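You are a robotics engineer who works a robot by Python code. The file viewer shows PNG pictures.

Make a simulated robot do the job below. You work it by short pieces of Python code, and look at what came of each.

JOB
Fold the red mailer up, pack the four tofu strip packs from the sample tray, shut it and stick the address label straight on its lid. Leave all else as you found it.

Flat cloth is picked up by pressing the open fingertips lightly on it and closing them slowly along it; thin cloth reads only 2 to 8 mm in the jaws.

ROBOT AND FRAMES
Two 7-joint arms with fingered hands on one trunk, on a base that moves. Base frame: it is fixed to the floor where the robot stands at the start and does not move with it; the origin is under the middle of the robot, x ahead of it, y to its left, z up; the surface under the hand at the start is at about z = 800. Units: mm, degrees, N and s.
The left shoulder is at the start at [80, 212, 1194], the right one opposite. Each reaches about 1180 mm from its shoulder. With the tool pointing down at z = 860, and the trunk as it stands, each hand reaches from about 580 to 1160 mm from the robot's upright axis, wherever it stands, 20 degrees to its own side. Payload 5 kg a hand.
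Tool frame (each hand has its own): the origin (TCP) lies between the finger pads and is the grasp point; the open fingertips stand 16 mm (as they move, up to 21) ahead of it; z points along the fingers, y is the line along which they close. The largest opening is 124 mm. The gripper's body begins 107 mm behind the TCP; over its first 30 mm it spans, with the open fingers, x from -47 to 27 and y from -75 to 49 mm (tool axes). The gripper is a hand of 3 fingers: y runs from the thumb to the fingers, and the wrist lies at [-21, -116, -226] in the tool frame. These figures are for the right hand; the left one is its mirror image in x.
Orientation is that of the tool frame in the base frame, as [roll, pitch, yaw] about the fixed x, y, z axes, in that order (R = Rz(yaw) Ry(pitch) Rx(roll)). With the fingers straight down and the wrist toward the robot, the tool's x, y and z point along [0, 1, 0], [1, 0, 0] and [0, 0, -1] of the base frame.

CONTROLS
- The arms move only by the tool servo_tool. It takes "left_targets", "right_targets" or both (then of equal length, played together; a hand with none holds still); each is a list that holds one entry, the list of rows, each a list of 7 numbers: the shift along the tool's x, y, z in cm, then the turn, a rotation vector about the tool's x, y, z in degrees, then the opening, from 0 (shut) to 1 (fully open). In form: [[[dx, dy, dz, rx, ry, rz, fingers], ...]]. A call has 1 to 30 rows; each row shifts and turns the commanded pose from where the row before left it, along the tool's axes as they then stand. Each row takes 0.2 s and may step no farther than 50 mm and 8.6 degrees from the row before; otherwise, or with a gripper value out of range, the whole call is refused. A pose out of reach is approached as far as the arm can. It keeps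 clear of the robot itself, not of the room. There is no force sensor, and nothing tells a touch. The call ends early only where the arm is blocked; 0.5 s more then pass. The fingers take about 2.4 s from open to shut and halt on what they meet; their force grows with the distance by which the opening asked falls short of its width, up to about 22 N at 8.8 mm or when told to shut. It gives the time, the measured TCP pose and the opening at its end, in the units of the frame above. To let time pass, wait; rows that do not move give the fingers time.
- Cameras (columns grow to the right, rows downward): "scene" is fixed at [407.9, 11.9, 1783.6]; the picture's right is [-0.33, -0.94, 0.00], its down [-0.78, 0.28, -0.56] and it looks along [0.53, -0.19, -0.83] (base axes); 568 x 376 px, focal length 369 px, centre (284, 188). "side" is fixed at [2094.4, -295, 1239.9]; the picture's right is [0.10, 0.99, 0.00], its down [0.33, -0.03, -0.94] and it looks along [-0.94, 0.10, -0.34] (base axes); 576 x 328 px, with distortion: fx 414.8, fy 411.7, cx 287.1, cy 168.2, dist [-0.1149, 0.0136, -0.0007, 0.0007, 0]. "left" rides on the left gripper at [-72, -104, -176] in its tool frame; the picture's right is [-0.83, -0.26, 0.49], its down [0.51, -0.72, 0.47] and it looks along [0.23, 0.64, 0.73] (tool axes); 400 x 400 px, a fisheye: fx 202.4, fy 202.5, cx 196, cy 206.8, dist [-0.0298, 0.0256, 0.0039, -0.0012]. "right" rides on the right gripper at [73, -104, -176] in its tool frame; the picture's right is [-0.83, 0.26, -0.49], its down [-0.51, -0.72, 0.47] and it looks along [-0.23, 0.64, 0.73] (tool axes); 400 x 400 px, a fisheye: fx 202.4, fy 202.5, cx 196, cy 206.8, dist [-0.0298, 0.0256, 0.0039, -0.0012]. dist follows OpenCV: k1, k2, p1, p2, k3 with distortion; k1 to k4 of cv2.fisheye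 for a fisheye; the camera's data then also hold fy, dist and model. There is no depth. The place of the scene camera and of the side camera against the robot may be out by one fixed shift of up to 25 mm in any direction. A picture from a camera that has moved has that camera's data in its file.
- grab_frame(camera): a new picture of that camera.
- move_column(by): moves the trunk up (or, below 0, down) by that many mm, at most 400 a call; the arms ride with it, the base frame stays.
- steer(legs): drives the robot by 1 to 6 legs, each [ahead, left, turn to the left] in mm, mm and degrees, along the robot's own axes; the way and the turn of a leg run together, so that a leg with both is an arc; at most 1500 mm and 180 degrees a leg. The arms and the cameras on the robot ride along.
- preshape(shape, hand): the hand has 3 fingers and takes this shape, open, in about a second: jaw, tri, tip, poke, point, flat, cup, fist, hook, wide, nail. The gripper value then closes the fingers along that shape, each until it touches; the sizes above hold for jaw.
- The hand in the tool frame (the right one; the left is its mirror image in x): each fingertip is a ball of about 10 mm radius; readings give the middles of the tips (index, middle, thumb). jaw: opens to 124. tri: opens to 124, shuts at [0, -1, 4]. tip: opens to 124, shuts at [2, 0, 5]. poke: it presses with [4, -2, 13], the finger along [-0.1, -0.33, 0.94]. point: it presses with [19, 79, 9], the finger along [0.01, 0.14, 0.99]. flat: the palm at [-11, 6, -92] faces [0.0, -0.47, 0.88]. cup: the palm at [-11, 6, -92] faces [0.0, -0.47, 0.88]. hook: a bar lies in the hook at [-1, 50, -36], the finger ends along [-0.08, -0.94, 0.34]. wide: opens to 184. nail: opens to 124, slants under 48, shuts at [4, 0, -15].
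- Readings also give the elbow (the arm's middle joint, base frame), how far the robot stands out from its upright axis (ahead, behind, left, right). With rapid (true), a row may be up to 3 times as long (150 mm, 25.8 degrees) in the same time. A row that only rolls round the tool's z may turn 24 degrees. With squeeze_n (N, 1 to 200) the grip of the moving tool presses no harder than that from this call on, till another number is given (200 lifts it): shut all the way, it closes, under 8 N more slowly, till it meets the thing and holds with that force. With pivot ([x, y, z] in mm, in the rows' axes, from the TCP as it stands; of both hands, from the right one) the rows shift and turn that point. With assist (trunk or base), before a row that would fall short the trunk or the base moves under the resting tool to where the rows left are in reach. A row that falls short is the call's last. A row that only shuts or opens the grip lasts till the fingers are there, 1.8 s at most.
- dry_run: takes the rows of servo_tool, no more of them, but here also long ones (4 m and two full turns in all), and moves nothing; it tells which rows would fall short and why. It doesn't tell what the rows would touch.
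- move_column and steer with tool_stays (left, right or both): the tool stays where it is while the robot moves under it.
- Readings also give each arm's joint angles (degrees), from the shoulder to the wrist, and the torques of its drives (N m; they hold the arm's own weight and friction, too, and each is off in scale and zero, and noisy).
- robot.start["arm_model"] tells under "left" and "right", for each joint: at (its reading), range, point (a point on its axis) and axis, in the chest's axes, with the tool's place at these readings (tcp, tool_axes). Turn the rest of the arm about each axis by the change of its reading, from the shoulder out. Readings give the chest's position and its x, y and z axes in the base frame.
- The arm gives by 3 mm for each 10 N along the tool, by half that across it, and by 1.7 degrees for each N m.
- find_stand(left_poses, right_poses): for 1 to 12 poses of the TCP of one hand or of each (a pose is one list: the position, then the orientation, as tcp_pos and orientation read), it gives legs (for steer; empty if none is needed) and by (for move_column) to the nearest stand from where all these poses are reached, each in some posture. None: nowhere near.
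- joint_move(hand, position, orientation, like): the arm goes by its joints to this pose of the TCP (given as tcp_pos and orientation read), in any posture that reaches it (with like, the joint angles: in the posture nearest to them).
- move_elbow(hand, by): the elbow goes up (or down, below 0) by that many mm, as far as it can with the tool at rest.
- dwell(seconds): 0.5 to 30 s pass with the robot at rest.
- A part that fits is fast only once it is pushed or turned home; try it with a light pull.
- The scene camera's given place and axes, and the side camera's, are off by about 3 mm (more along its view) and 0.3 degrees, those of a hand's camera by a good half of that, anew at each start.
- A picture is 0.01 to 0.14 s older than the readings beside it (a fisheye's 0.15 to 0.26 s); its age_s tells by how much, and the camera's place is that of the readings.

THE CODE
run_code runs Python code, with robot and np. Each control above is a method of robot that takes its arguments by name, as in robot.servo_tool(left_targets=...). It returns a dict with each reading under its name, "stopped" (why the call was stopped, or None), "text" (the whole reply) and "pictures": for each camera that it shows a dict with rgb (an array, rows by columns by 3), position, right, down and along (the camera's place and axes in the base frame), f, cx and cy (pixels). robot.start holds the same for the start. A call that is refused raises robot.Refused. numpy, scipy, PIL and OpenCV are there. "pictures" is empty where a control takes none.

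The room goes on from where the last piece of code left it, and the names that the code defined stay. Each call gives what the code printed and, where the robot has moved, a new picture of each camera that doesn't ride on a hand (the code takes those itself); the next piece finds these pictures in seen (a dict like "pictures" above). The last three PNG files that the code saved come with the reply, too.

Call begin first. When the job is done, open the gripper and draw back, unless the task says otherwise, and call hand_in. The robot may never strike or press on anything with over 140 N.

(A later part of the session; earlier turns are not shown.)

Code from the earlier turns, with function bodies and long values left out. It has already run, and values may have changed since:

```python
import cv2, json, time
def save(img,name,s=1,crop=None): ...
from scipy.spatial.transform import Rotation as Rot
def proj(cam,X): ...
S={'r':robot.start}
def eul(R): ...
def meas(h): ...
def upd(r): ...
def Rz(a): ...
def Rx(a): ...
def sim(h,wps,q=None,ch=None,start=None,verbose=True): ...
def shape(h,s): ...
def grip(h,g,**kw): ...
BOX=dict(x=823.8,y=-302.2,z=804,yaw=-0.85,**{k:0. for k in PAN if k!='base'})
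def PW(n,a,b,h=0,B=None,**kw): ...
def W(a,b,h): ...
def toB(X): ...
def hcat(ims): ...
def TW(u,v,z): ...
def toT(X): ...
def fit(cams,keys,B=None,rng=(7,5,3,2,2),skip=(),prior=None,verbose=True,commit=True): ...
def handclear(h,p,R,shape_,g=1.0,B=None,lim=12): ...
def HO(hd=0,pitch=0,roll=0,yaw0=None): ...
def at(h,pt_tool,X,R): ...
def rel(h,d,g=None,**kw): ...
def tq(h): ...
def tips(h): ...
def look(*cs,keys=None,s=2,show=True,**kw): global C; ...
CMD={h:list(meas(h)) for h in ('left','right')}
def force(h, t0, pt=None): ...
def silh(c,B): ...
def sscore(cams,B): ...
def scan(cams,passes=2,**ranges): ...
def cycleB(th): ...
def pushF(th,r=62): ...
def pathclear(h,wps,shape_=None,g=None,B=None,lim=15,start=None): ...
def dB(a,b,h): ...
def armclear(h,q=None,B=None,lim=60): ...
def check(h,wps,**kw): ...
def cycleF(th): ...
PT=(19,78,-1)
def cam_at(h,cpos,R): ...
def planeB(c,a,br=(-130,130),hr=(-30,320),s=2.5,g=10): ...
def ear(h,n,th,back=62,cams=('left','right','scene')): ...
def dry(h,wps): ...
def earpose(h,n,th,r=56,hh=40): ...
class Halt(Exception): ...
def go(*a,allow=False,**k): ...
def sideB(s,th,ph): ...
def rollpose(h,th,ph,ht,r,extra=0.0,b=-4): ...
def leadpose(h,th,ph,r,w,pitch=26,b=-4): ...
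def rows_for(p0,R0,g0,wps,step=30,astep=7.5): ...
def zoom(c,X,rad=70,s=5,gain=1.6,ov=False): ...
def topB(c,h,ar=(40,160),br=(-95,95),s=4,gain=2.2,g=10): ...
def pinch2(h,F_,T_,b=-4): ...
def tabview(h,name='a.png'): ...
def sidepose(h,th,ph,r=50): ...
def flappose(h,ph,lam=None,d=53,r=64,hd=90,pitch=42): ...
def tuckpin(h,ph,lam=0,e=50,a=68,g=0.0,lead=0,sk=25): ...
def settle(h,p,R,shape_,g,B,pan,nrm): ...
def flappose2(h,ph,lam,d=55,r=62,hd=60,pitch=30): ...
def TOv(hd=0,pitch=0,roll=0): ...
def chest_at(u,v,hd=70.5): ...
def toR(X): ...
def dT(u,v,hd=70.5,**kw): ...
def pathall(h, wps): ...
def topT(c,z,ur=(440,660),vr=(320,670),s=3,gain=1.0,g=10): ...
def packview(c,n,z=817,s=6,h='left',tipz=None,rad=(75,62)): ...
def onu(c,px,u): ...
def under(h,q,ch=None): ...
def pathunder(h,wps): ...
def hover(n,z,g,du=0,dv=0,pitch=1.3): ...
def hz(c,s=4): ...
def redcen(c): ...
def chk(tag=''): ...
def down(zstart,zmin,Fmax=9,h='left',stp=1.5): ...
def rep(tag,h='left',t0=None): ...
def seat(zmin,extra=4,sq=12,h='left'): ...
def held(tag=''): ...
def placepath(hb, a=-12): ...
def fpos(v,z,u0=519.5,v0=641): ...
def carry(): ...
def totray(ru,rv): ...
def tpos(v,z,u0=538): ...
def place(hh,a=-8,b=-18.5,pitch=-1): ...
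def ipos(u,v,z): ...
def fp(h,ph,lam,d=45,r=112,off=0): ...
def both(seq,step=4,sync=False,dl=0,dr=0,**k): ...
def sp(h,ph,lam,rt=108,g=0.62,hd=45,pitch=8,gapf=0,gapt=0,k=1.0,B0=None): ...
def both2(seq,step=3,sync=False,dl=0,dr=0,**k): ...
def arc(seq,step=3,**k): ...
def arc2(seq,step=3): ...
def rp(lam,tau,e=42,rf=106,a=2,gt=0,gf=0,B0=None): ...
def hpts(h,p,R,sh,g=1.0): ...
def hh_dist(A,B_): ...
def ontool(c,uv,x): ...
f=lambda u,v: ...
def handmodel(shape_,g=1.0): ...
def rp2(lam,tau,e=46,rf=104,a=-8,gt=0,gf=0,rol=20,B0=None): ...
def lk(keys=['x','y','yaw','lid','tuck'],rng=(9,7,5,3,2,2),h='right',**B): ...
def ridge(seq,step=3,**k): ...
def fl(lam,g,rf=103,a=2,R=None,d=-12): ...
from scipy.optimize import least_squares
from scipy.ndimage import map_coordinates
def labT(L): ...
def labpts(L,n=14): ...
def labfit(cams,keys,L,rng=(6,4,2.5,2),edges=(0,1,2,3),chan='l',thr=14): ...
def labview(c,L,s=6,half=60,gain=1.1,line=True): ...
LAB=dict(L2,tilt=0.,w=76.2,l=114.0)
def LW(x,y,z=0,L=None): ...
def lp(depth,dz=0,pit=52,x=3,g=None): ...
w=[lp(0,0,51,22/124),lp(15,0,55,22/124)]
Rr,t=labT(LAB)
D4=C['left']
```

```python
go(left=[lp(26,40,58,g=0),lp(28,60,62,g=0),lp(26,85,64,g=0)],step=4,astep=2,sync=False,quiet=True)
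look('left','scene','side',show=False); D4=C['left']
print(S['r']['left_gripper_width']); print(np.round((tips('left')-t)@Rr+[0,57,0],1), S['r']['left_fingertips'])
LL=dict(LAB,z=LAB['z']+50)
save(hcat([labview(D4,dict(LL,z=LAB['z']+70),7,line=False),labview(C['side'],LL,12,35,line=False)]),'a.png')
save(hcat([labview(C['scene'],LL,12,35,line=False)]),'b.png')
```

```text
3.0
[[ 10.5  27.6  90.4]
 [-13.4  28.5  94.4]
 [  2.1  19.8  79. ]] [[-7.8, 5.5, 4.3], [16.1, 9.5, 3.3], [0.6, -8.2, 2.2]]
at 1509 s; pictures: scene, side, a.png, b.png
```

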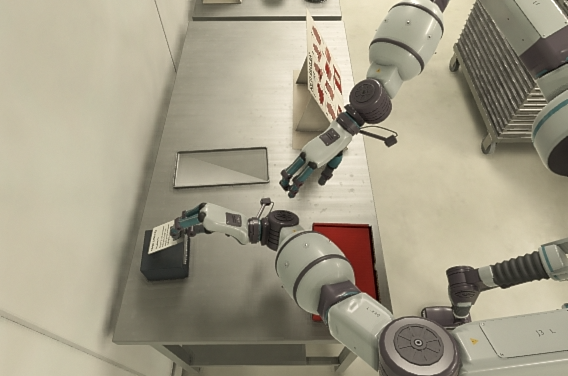

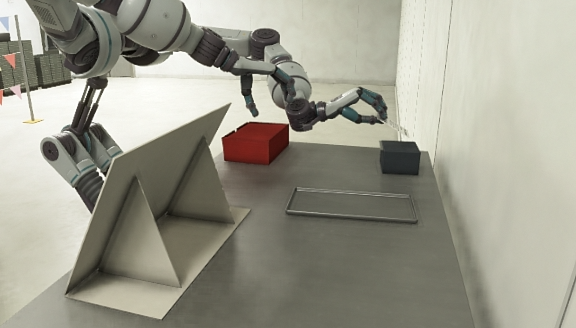

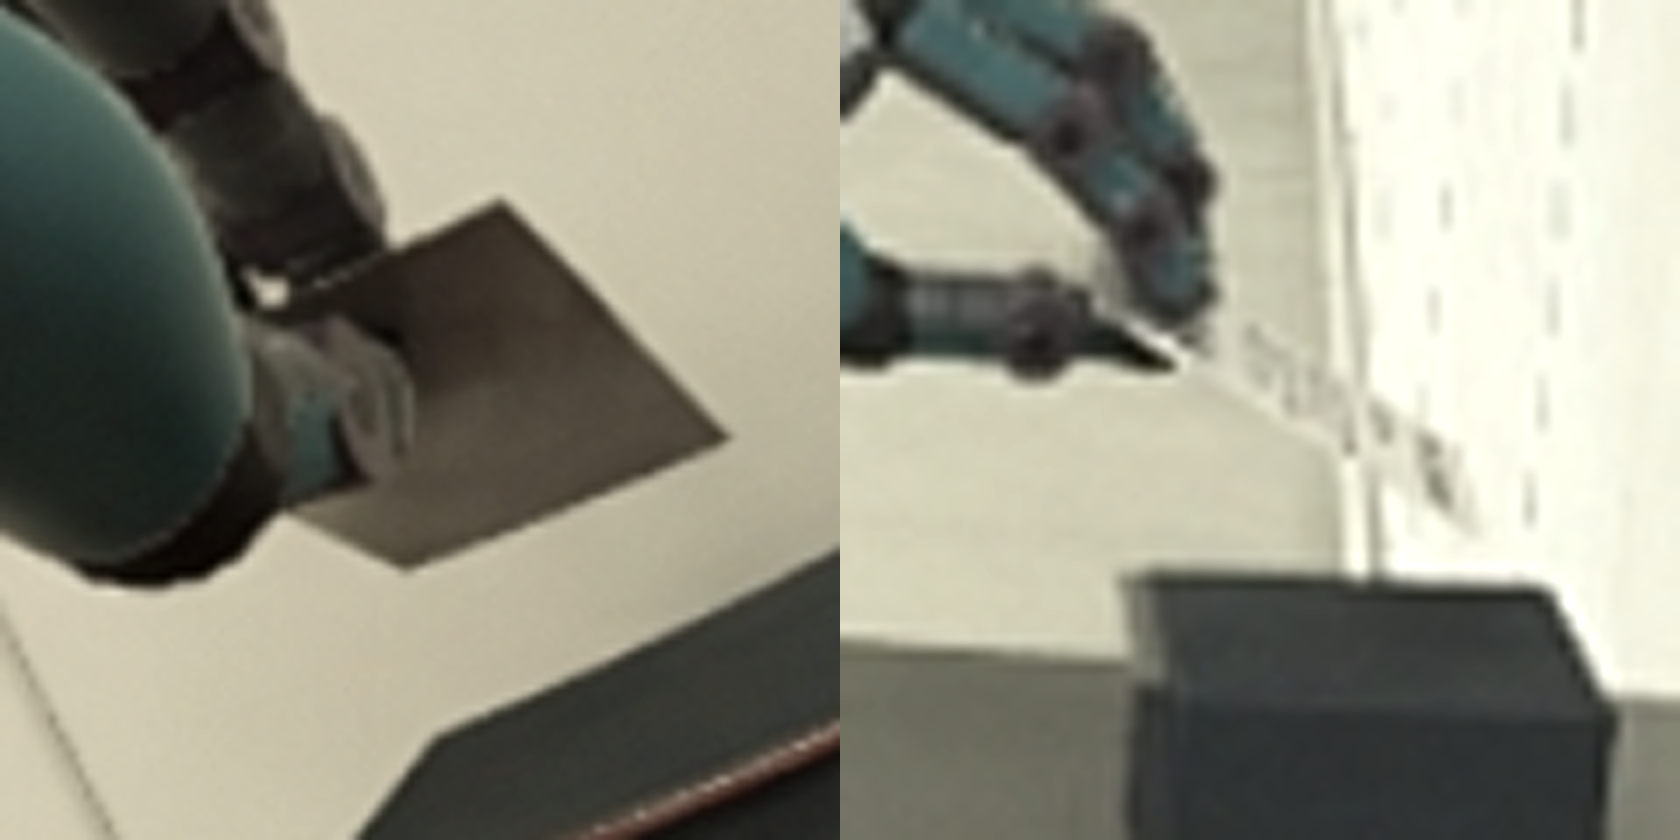

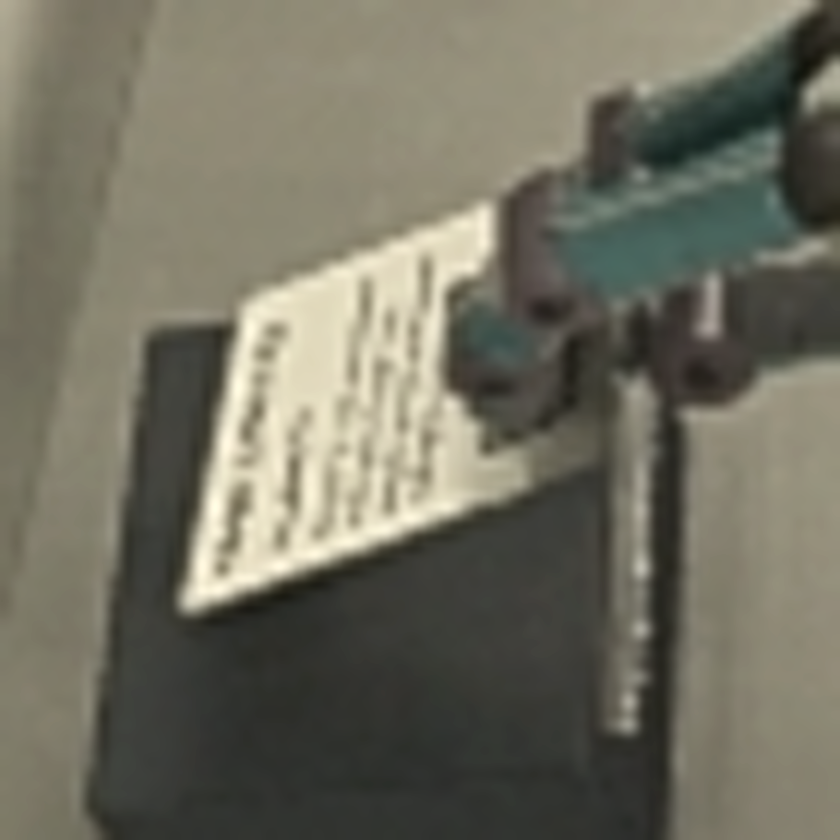

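```python
def labfit(cams,keys,L,rng=(6,4,2.5,2),edges=(0,1,2,3),thr=10,pol=None,skip=None,quiet=False):
    L=dict(L); pol=pol or [1]*len(cams)
    for rg in rng:
        X,Dv,E=labpts(L); M=[]; ctr=labT(L)[1]
        for ci,(c,pl) in enumerate(zip(cams,pol)):
            im=c['rgb'].astype(np.float32); im=((im/255)**2.2)[...,1:].mean(2)
            uv=proj(c,X); tv=proj(c,X+Dv)-uv; nv=np.stack([-tv[:,1],tv[:,0]],1)/np.linalg.norm(tv,axis=1)[:,None]
            nv*=np.sign(((uv-proj(c,ctr[None])[0])*nv).sum(1))[:,None]
            s=np.arange(-rg-1,rg+1.01,0.125); Pq=uv[:,None]+s[None,:,None]*nv[:,None]; g=map_coordinates(im,[Pq[...,1],Pq[...,0]],order=1,mode='nearest')
            e=pl*(g[:,:-16]-g[:,16:]); ss=s[8:-8]; j=e.argmax(1); ar=np.arange(len(j)); wq=np.maximum(e-0.6*e.max(1,keepdims=True),0)*(np.abs(ss[None]-ss[j][:,None])<1.5)
            sj=(wq*ss).sum(1)/np.maximum(wq.sum(1),1e-9); em=e[ar,j]; ok=(em>max(thr/255,0.35*np.percentile(em,85)))&(j>0)&(j<len(ss)-1)&np.isin(E,edges)
            if skip is not None: ok&=~skip(ci,X,uv)
            M.append((c,np.where(ok)[0],nv[ok],(uv+sj[:,None]*nv)[ok]))
        def f(x):
            Xx=labpts(dict(L,**dict(zip(keys,x))))[0]; return np.concatenate([((proj(c,Xx[i])-q)*n).sum(1) for c,i,n,q in M if len(i)]+[[(x[i]-L[k])/60 for i,k in enumerate(keys)]])
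        so=least_squares(f,[L[k] for k in keys],loss='cauchy',f_scale=0.3+rg/8); L.update(zip(keys,map(float,so.x)))
    sd=np.sqrt(np.diag(np.linalg.inv(so.jac.T@so.jac)))*0.4
    if not quiet: print('lab',' '.join('%s=%.1f(%.1f)'%(k,L[k],d) for k,d in zip(keys,sd)),'n',[len(m[1]) for m in M],'med %.2f'%np.median(np.abs(so.fun)))
    return L
def Lfrom(R,t):
    y,x,z=Rot.from_matrix(R).as_euler('yxz',degrees=True); p=toT(t); return dict(u=p[0],v=p[1],z=p[2],ang=z+19.5,tilt=x,roll=y,w=76.2,l=114.)
# corners seen in the last left picture
pL,RL=meas('left'); LLc=dict(LL,z=LAB['z']+70); uvc=proj(D4,labT(LLc)[1][None])[0]; x0,y0=int(uvc[0]-60),int(uvc[1]-60)
obs=np.array([(500,197),(733,437),(408,573)])/7+[x0,y0]-0.5+0.5/7
L0=dict(LAB,v=LAB['v']-2,z=LAB['z']+85-20,tilt=-32)
ks=['u','v','z','ang','tilt','roll']
def f(x):
    L=dict(L0,**dict(zip(ks,x))); P=np.array([LW(38.1,-57,0,L),LW(38.1,57,0,L),LW(-38.1,57,0,L)]); return np.r_[(proj(D4,P)-obs).ravel(),[(x[i]-L0[k])/20 for i,k in enumerate(ks)]]
so=least_squares(f,[L0[k] for k in ks]); LH=dict(L0,**dict(zip(ks,so.x))); print(np.round(so.x,1),np.round(so.fun[:6],1))
LH=labfit([D4],ks,LH,rng=(2.5,2),pol=[-1]); LH2=labfit([D4,C['scene']],ks,LH,rng=(2.5,2),pol=[-1,1])
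for L in (LH,LH2):
    R,t_=labT(L); print('tips in label',np.round((tips('left')-t_)@R+[0,57,0],1))
save(hcat([labview(D4,LH,7),labview(C['scene'],LH,12,35)]),'a.png')
```

```text
[220.3 575.6 943.8   4.6 -28.7   4. ] [-0.  0.  0. -0. -0.  0.]
lab u=220.8(0.6) v=574.7(2.1) z=943.9(0.2) ang=5.0(0.3) tilt=-29.0(0.3) roll=4.7(0.5) n [38] med 0.03
lab u=220.3(0.2) v=577.5(0.3) z=943.9(0.2) ang=4.9(0.3) tilt=-29.4(0.2) roll=4.5(0.4) n [38, 35] med 0.10
tips in label [[  7.5  21.7   7.1]
 [-16.6  20.4   9. ]
 [  0.3  20.3  -7.3]]
tips in label [[  8.1  19.2   5.5]
 [-16.1  17.8   7.4]
 [  0.9  17.9  -8.9]]
at 1509 s; pictures: a.png
```

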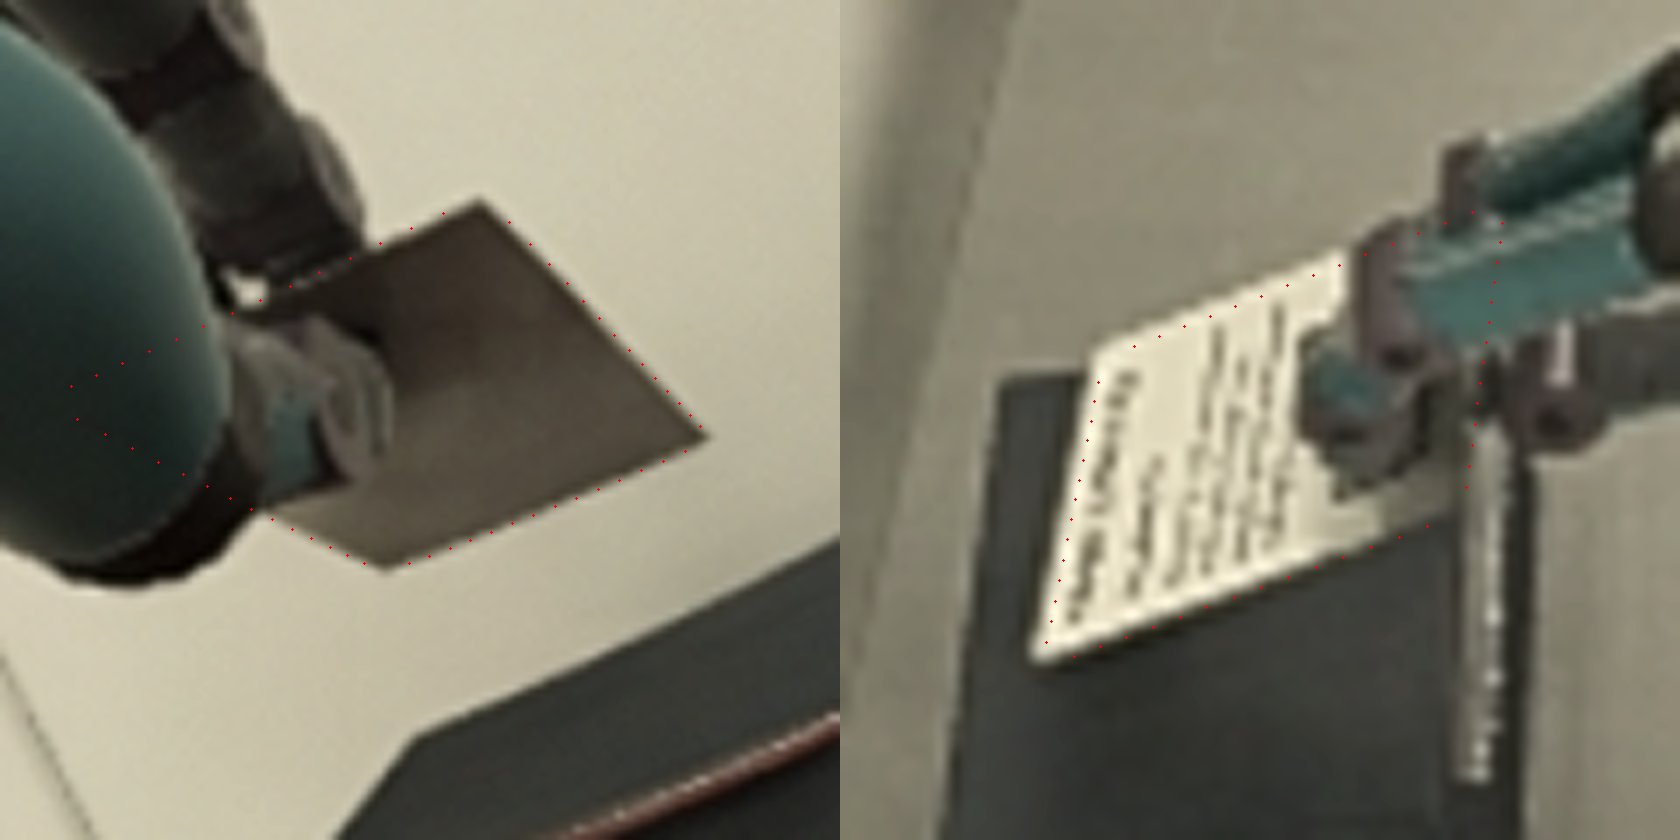

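```python
Rh,th=labT(LH2); HL=(RL.T@Rh,RL.T@(th-pL))   # label in the tool frame
def labnow():
    p,R=meas('left'); return Lfrom(R@HL[0],p+R@HL[1])
def lhand(a,bfar,hfar,tilt,dyaw=0):
    """left tool pose with the label's far edge at (a,bfar,hfar) of the box"""
    Rl=Rz(BOX['yaw']+dyaw)@Rx(-tilt); t=W(a,bfar,hfar)-Rl@np.array([0,57.,0]); R=Rl@HL[0].T; return t-R@HL[1],R,0.0
go(left=[(TW(205,500,1015),TOv(3,62),0)],step=12,quiet=True); print(S['r']['left_gripper_width'])
dT(165,-650); upd(robot.dwell(seconds=0.8))
print(toB(meas('left')[0]),toB(meas('right')[0]))
wr=[(W(235,-20,190),HO(55,20))]; pathall('right',wr)
wl=[lhand(20,150,150,26),lhand(20,56,140,24),lhand(20,56,100,21)]; pathall('left',wl); sim('left',wl+[lhand(20,56,78,15)])
for tl_ in (22,18,15,13):
    p,R,g=lhand(20,56,78,tl_); print(tl_,handclear('left',p,R,'jaw',0.0,None,25),np.round(toB(p)),eul(Rz(-BOX['yaw'])@R))
```

```text
2.9
base [ 162. -649.] 70.7 []
[ 32.8 207.9 210.2] [169.6 -64.8 201.4]
right arm-box [] room {'card': (171, 'hand'), 'wall': (578, 'fing'), 'disp': (513, 'hand'), 'table': (246, 'hand')} hand-box {} | every row is in reach
left arm-box [('F', (67, 'wrist')), ('lid', (70, 'wrist'))] room {'card': (322, 'cam'), 'wall': (396, 'fing'), 'disp': (358, 'hand'), 'table': (105, 'hand')} hand-box {'F': (33.8, 'thumb', 2), 'lid': (33.8, 'thumb', 2), 'tuck': (35.5, 'thumb', 2)} | every row is in reach
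sim left err 0.000 margin 2 {'card': (327, 'cam'), 'wall': (409, 'fing'), 'disp': (368, 'hand'), 'table': (64, 'hand')} q_end [ 110.   22. -126.  111.  -44. -113.  121.]
22 {'F': (14.4, 'thumb'), 'lid': (14.5, 'thumb'), 'tuck': (16.0, 'thumb')} [ 21. -36. 114.] [ 108.4    4.3 -177.9]
18 {'F': (4.9, 'thumb'), 'lid': (5.5, 'thumb'), 'tuck': (7.0, 'thumb')} [ 21. -38. 108.] [ 104.4    4.5 -178.2]
15 {'F': (-2.2, 'thumb'), 'lid': (-1.3, 'thumb'), 'tuck': (0.6, 'thumb')} [ 21. -40. 103.] [ 101.4    4.6 -178.5]
13 {'F': (-6.8, 'thumb'), 'lid': (-5.8, 'thumb'), 'tuck': (-3.9, 'thumb')} [ 21. -40.  99.] [  99.4    4.6 -178.6]
at 1514 s; pictures: scene, side
```

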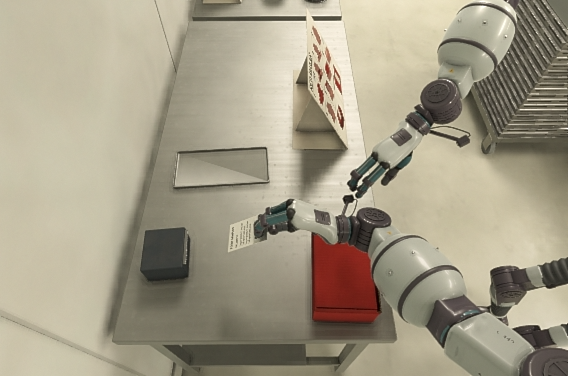

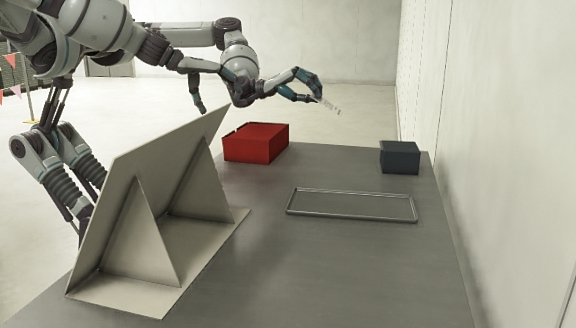

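```python
go(right=wr,step=15,quiet=True); shape('right','point')
wl=[lhand(20,150,150,26),lhand(20,56,140,24),lhand(20,56,103,21)]
print(hh_dist(hpts('left',*wl[0][:2],'jaw',0),hpts('right',*meas('right'),'point')))
go(left=wl,step=14,astep=4); print(S['r']['left_gripper_width'])
wr=[(at('right',PT,W(105,55,135),HO(55,18)),HO(55,18))]; pathall('right',wr); print(hh_dist(hpts('left',*meas('left'),'jaw',0),hpts('right',*wr[0],'point')))
go(right=wr,step=14,quiet=True)
look('left','right','scene','side',show=False)
save(hcat([cv2.resize(C['left']['rgb'],None,fx=2.3,fy=2.3,interpolation=cv2.INTER_CUBIC),cv2.resize(C['right']['rgb'],None,fx=2.3,fy=2.3,interpolation=cv2.INTER_CUBIC)]),'a.png')
```

```text
(109, np.str_('thumb'), np.str_('indexT'))
left at [ 686.1 -303.   940.9] err [ 0.2  0.2 -0.2] ang 0.3 w 1.5 q [ 101.   29. -109.  117.  -46. -100.  108.]
1.5
right arm-box [] room {'card': (136, 'wrist'), 'wall': (527, 'fing'), 'disp': (424, 'hand'), 'table': (168, 'hand')} hand-box {} | every row is in reach
(94, np.str_('indexT'), np.str_('indexT'))
at 1525 s; pictures: scene, side, a.png
```

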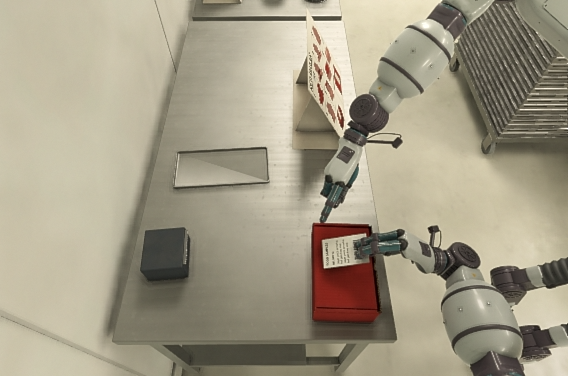

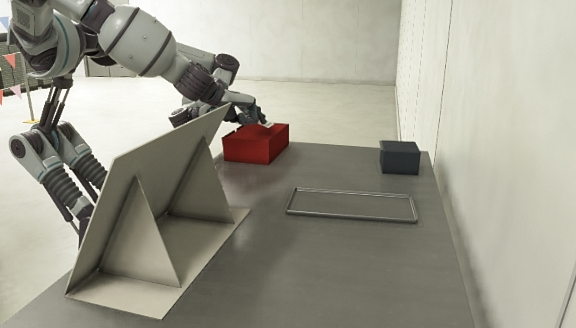

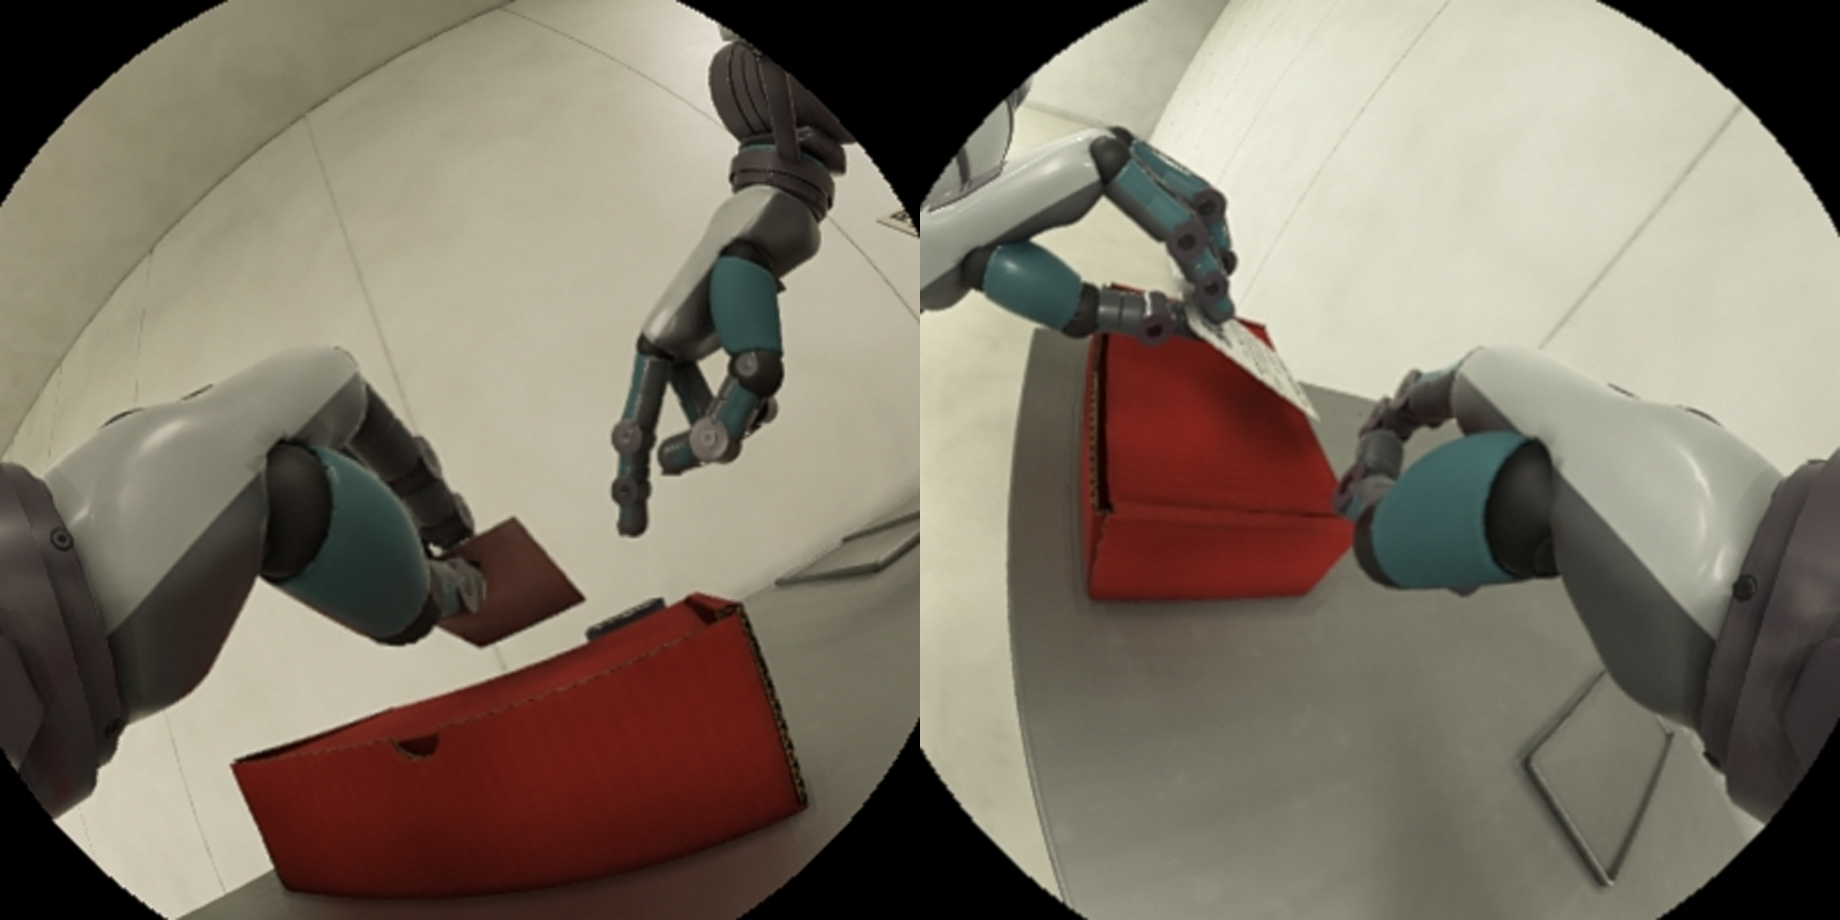

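```python
BOX.update(F=87,B=92,lid=88.5,tuck=90)
for cs in (['left','right','scene','side'],['scene'],['right'],['left']):
    Bq=fit([C[n] for n in cs],['x','y','yaw'],commit=(len(cs)>1))
L0=labnow(); print({k:round(v,1) for k,v in L0.items()})
def labrep(L):
    P=np.array([toB(LW(x,y,0,L)) for x,y in ((-38.1,57),(38.1,57),(38.1,-57),(-38.1,-57))]); d=P[1]-P[0]; e=(P[0]+P[1]-P[2]-P[3])
    print('corners',np.round(P,1).tolist(),'far-edge ang %.1f long-axis ang %.1f'%(np.degrees(np.arctan2(d[1],d[0])),np.degrees(np.arctan2(-e[0],e[1]))))
La=labfit([C['left']],ks,L0,rng=(4,2.5,2),pol=[-1]); labrep(La)
Lb=labfit([C['left'],C['scene'],C['right']],ks,La,rng=(3,2.5,2),pol=[-1,1,1]); labrep(Lb)
save(hcat([labview(C['left'],Lb,5),labview(C['right'],Lb,5),labview(C['scene'],Lb,6,50)]),'a.png')
```

```text
fit x=683.3(0.2) y=-261.7(0.2) yaw=-21.3(0.1) n 1830 med 0.51 | T [167.9 128.7 803.5]
fit x=684.1(0.4) y=-261.0(0.5) yaw=-21.2(0.3) n 522 med 0.98 | T [168.5 129.7 803.5]
fit x=683.5(0.3) y=-261.6(0.3) yaw=-21.4(0.2) n 350 med 0.26 | T [168.1 129.  803.5]
fit x=680.8(0.2) y=-263.8(0.3) yaw=-20.4(0.2) n 459 med 0.55 | T [166.2 126.  803.5]
{'u': np.float64(184.5), 'v': np.float64(130.3), 'z': np.float64(926.7), 'ang': np.float64(-1.7), 'tilt': np.float64(-21.1), 'roll': np.float64(0.2), 'w': 76.2, 'l': 114.0}
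lab u=185.1(0.4) v=125.2(1.8) z=927.7(0.2) ang=-1.0(0.2) tilt=-21.3(0.3) roll=-2.6(0.5) n [39] med 0.05
corners [[-21.5, 48.9, 101.9], [54.6, 51.3, 105.1], [56.1, -54.9, 146.5], [-20.0, -57.3, 143.3]] far-edge ang 1.8 long-axis ang 0.8
lab u=184.7(0.1) v=129.2(0.2) z=927.8(0.2) ang=-0.9(0.2) tilt=-21.3(0.2) roll=-3.0(0.2) n [38, 41, 32] med 0.16
corners [[-22.2, 52.7, 101.8], [53.9, 55.4, 105.5], [55.6, -50.8, 146.9], [-20.4, -53.5, 143.1]] far-edge ang 2.0 long-axis ang 0.9
at 1525 s; pictures: a.png
```

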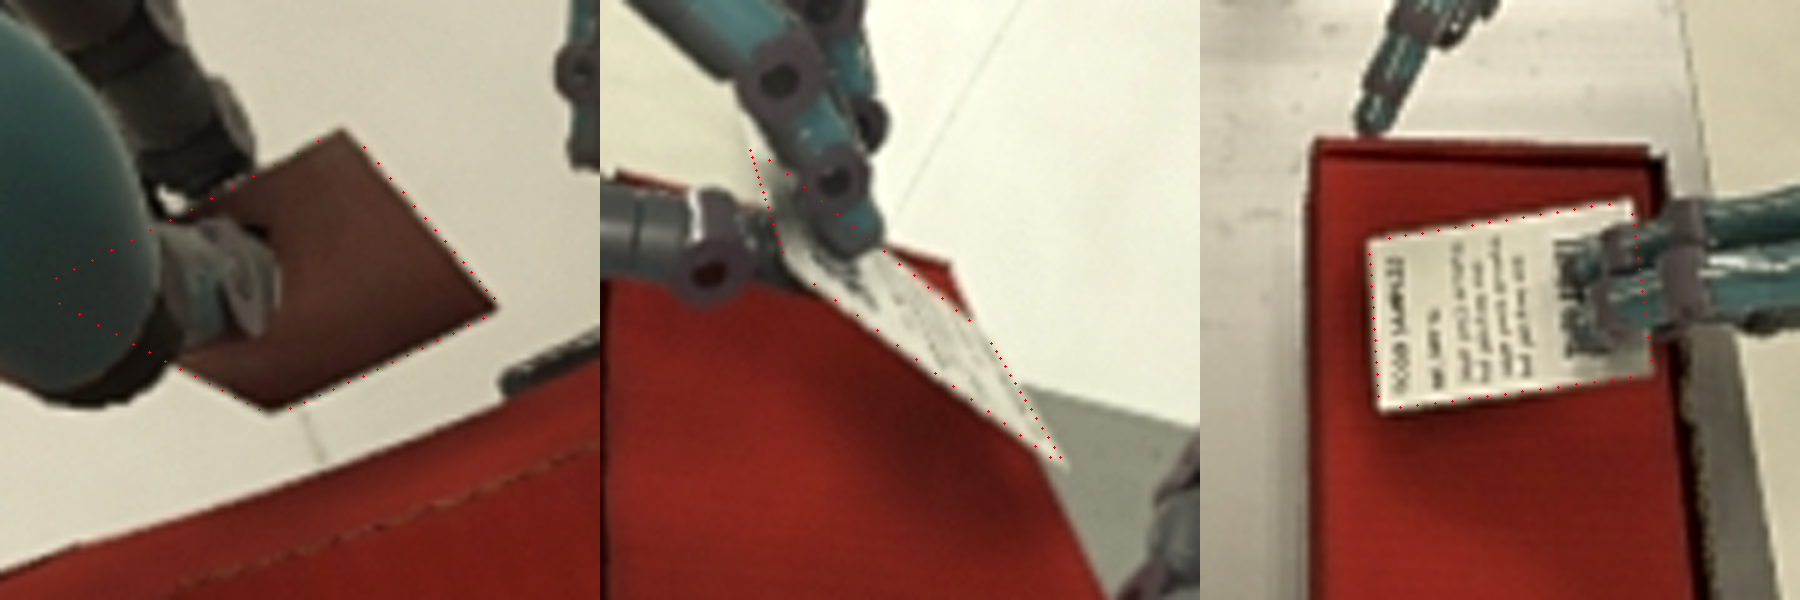

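```python
def setHL(L):
    global HL
    p,R=meas('left'); Rh,th=labT(L); HL=(R.T@Rh,R.T@(th-p))
def labm(show=True):
    look('left','right','scene','side',show=False); fit([C['right'],C['scene'],C['side']],['x','y','yaw'])
    L=labfit([C['left'],C['scene'],C['right']],ks,labnow(),rng=(4,3,2.5,2),pol=[-1,1,1]); labrep(L)
    save(hcat([labview(C['left'],L,5),labview(C['right'],L,5),labview(C['scene'],L,6,50)]),'a.png'); return L
setHL(Lb); print(toB(PW('lid',20,154.5+20,-2.5)),toB(PW('lid',20,154.5+130,-2.5)))
w=[lhand(20,56,85,19.5)]; pathall('left',w); go(left=w,step=4,astep=2)
Lb=labm()
```

```text
[20.  54.3 78.8] [ 20.  -55.7  77.8]
left arm-box [] room {'card': (391, 'cam'), 'wall': (612, 'fing'), 'disp': (533, 'hand'), 'table': (84, 'hand')} hand-box {'F': (13.3, 'thumb', 0), 'lid': (13.1, 'thumb', 0), 'tuck': (14.8, 'thumb', 0)} | every row is in reach
left at [ 689.6 -302.8  919.7] err [ 1.  -0.   0.3] ang 0.3 w 1.5 q [ 101.   30. -111.  114.  -50.  -98.  109.]
fit x=683.8(0.2) y=-261.2(0.2) yaw=-21.1(0.1) n 1449 med 0.50 | T [168.3 129.4 803.5]
lab u=188.5(0.1) v=130.6(0.3) z=907.2(0.2) ang=-1.9(0.2) tilt=-19.5(0.2) roll=-0.0(0.3) n [24, 41, 37] med 0.20
corners [[-17.6, 55.6, 84.6], [58.6, 55.2, 84.6], [58.0, -52.2, 122.7], [-18.2, -51.8, 122.7]] far-edge ang -0.3 long-axis ang -0.3
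at 1527 s; pictures: scene, side, a.png
```

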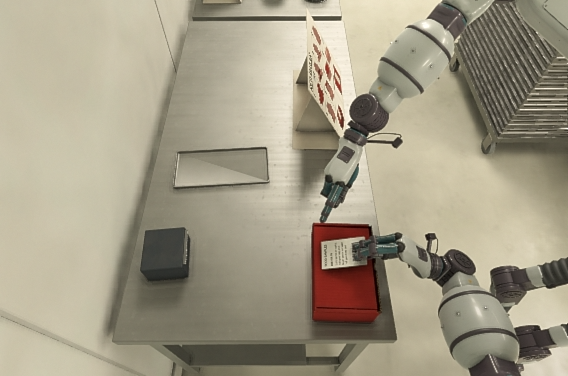

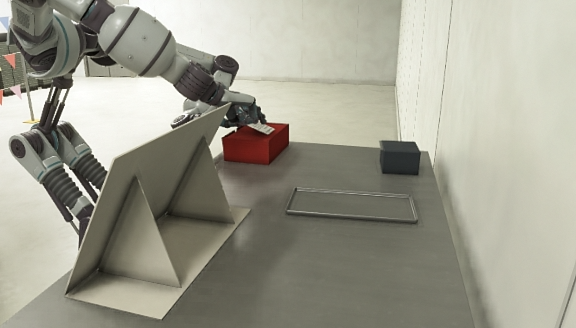

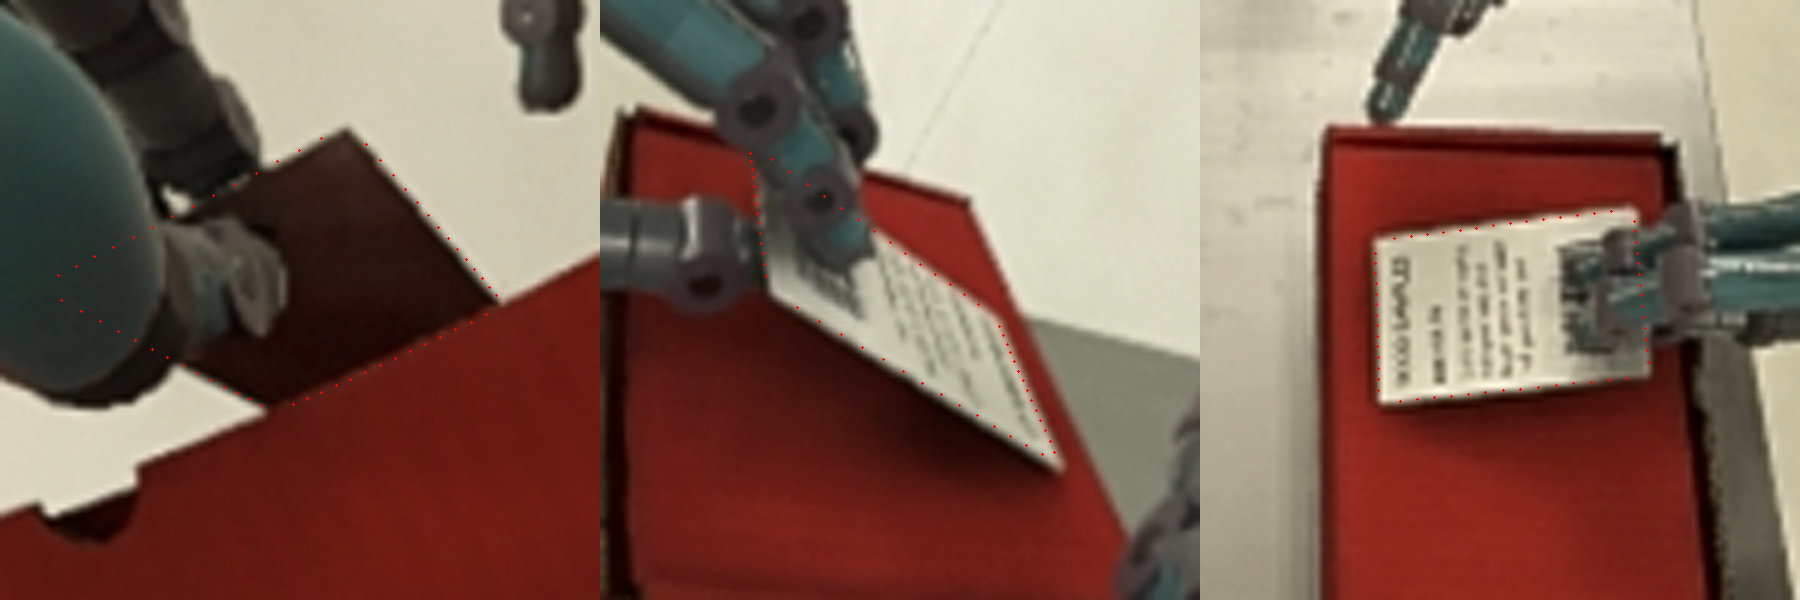

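```python
rel('left',(0,0,-8.5),step=2)
Rq=HO(55,18); rpt=lambda a,b,h:(at('right',PT,W(a,b,h),Rq),Rq)
w=[rpt(40,48,125),rpt(22,45,105)]; pathall('right',w); print(hh_dist(hpts('left',*meas('left'),'jaw',0),hpts('right',*rpt(22,45,88),'point')),handclear('right',*rpt(22,45,88),'point',1,None,20))
A=hpts('right',*rpt(22,45,90),'point'); R,t_=labT(labnow()); Q=(A[0]-t_)@R; m=(np.abs(Q[:,0])<55)&(np.abs(Q[:,1])<70); print(sorted(zip(np.round(Q[m,2]-A[1][m],1),A[2][m]))[:6])
go(right=w,step=8,quiet=True)
Lb=labm(); print(np.round(toB(tips('right')[0]),1),np.round(toB(tips('left')[2]),1))
```

```text
right arm-box [] room {'card': (155, 'wrist'), 'wall': (528, 'fing'), 'disp': (411, 'hand'), 'table': (138, 'hand')} hand-box {'lid': (16.3, 'indexT', 1), 'B': (30.2, 'indexT', 1), 'dR': (31.8, 'thumb', 1), 'sR': (34.1, 'thumb', 1), 'pR': (29.3, 'thumb', 1), 'iR': (30.2, 'thumb', 1)} | every row is in reach
(37, np.str_('indexT'), np.str_('thumbT')) {'lid': (-0.7, 'indexT'), 'dR': (16.2, 'thumb'), 'sR': (18.4, 'thumb'), 'pR': (13.7, 'thumb'), 'iR': (14.6, 'thumb')}
[(np.float64(-3.5), np.str_('thumb')), (np.float64(-0.8), np.str_('indexT')), (np.float64(4.8), np.str_('thumbT')), (np.float64(9.8), np.str_('index')), (np.float64(16.5), np.str_('index')), (np.float64(23.1), np.str_('index'))]
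fit x=684.9(0.1) y=-261.8(0.2) yaw=-20.9(0.1) n 1313 med 0.50 | T [169.5 129.2 803.5]
lab u=188.9(0.2) v=131.3(0.2) z=900.1(0.2) ang=-0.7(0.3) tilt=-16.8(0.3) roll=0.9(0.3) n [12, 36, 22] med 0.14
corners [[-19.4, 56.8, 80.6], [56.8, 57.4, 79.5], [58.2, -51.7, 112.5], [-18.0, -52.3, 113.6]] far-edge ang 0.5 long-axis ang 0.7
[ 19.7  44.5 105.2] [ 19.7 -37.3 100.4]
at 1532 s; pictures: scene, side, a.png
```

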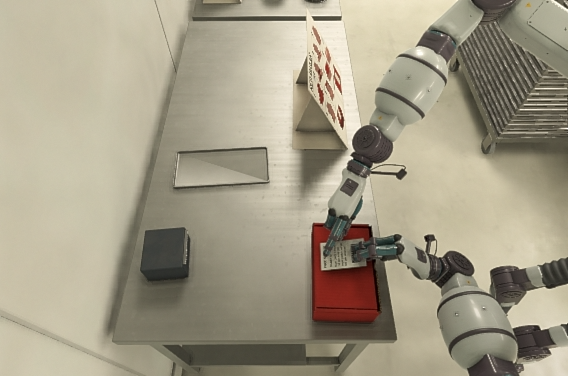

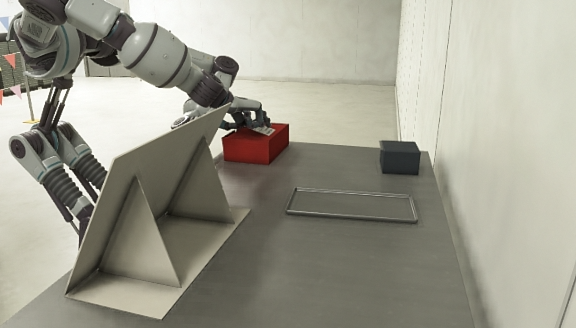

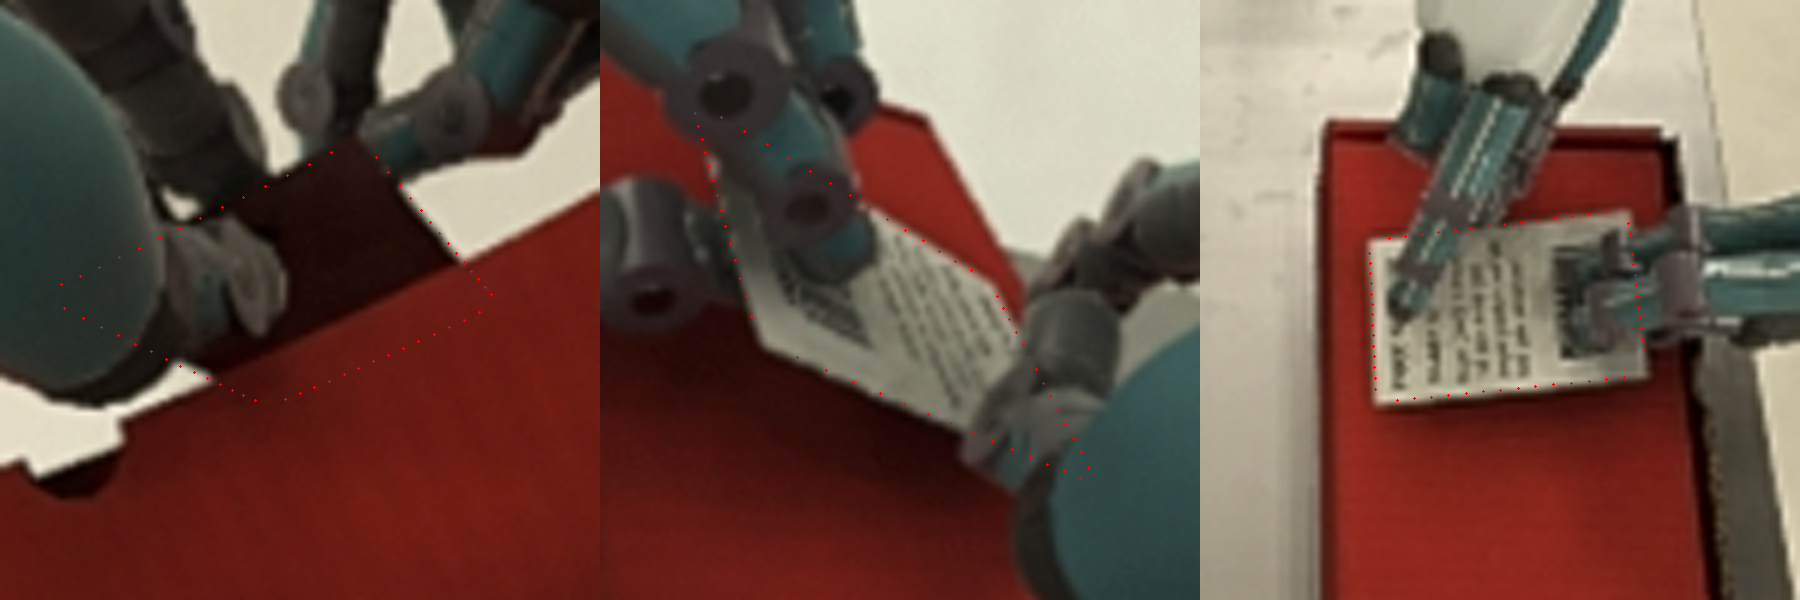

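```python
Rq=HO(62,6); rpt=lambda a,b,h:(at('right',PT,W(a,b,h),Rq),Rq)
A=hpts('right',*rpt(22,46,88),'point'); R,t_=labT(Lb); Q=(A[0]-t_)@R; m=(np.abs(Q[:,0])<55)&(np.abs(Q[:,1])<70); print(sorted(zip(np.round(Q[m,2]-A[1][m],1),A[2][m]))[:4])
w=[rpt(22,46,104),rpt(22,46,96)]; pathall('right',w+[rpt(22,46,88)])
go(right=w,step=4,astep=3,quiet=True)
rel('left',(0,0,-3),step=1.5)
upd(robot.dwell(seconds=0.5)); t0=tq('right')
for hh_ in (93,91,89.5,88):
    go(right=[rpt(22,46,hh_)],step=1.5,sync=False,quiet=True); F=force('right',t0,tips('right')[0]); print(hh_,np.round(toB(tips('right')[0]),1),F)
    if F[2]<-4: break
Lb=labm()
```

```text
[(np.float64(-5.6), np.str_('indexT')), (np.float64(7.1), np.str_('index')), (np.float64(7.7), np.str_('thumb')), (np.float64(13.5), np.str_('thumbT'))]
right arm-box [] room {'card': (183, 'fore2'), 'wall': (527, 'fing'), 'disp': (388, 'hand'), 'table': (145, 'hand')} hand-box {'B': (19.9, 'indexT', 2), 'lid': (-0.7, 'indexT', 2), 'dR': (30.3, 'thumb', 2), 'pR': (28.7, 'thumb', 2), 'iR': (29.1, 'thumb', 2), 'sR': (34.5, 'thumb', 2)} | every row is in reach
93 [23.  45.8 91.2] [0.2 0.3 0.6]
91 [21.5 45.8 89.9] [-1.6  1.2 -1.7]
89.5 [21.8 46.3 89.7] [-0.9  0.6 -2.7]
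88 [20.8 44.5 87.1] [-1.4  1.3 -4.7]
fit x=684.1(0.2) y=-262.6(0.2) yaw=-21.2(0.1) n 1290 med 0.50 | T [169.  128.2 803.5]
lab u=190.0(0.1) v=130.9(0.2) z=897.9(0.2) ang=-3.4(0.3) tilt=-15.8(0.3) roll=-0.1(0.3) n [10, 40, 22] med 0.10
corners [[-15.6, 59.3, 78.8], [60.6, 57.0, 78.9], [57.3, -52.6, 110.0], [-18.8, -50.3, 109.9]] far-edge ang -1.7 long-axis ang -1.7
at 1538 s; pictures: scene, side, a.png
```

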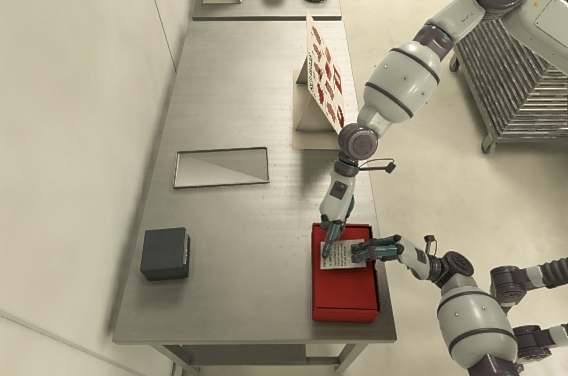

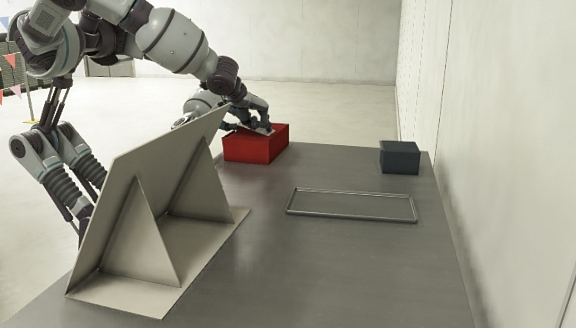

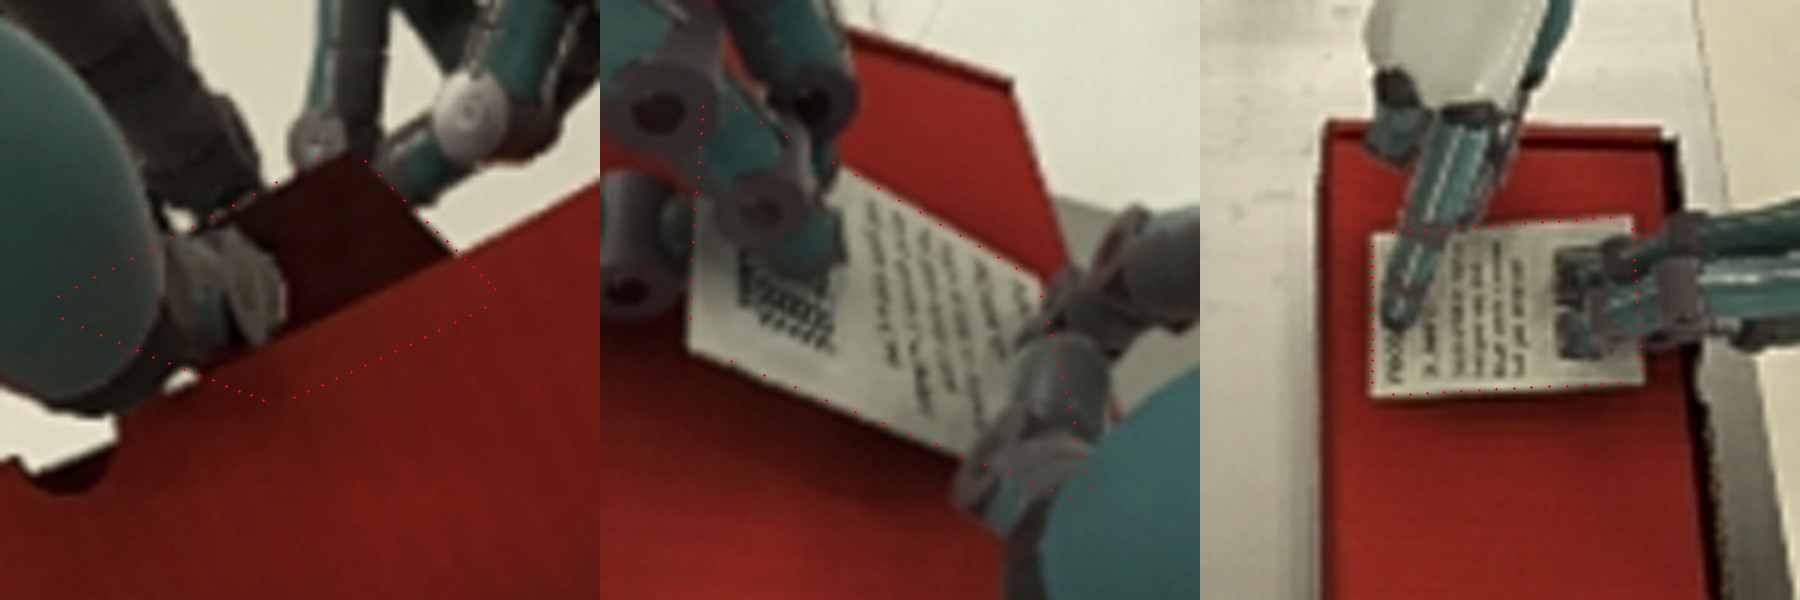

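```python
def turnleft(d):
    c=W(21,48,80); p,R=CMD['left']; Rd=Rz(d); go(left=[(c+Rd@(p-c),Rd@R)],step=1,astep=0.6,sync=False,quiet=True)
setHL(Lb); turnleft(1.8)
Lb=labm(); print(np.round(toB(tips('right')[0]),1),np.round(toB(tips('left')[2]),1),force('right',t0,tips('right')[0]))
```

```text
fit x=684.2(0.2) y=-262.7(0.2) yaw=-21.2(0.1) n 1287 med 0.51 | T [169.1 128.2 803.5]
lab u=191.6(0.2) v=130.6(0.3) z=898.0(0.2) ang=-2.0(0.3) tilt=-16.0(0.4) roll=0.0(0.3) n [9, 37, 22] med 0.13
corners [[-15.4, 58.1, 78.8], [60.8, 57.7, 78.8], [60.2, -51.9, 110.2], [-16.0, -51.5, 110.3]] far-edge ang -0.3 long-axis ang -0.3
[21.9 45.2 87.1] [ 22.  -36.   96.2] [-0.6 -0.2 -4.7]
at 1540 s; pictures: scene, side, a.png
```

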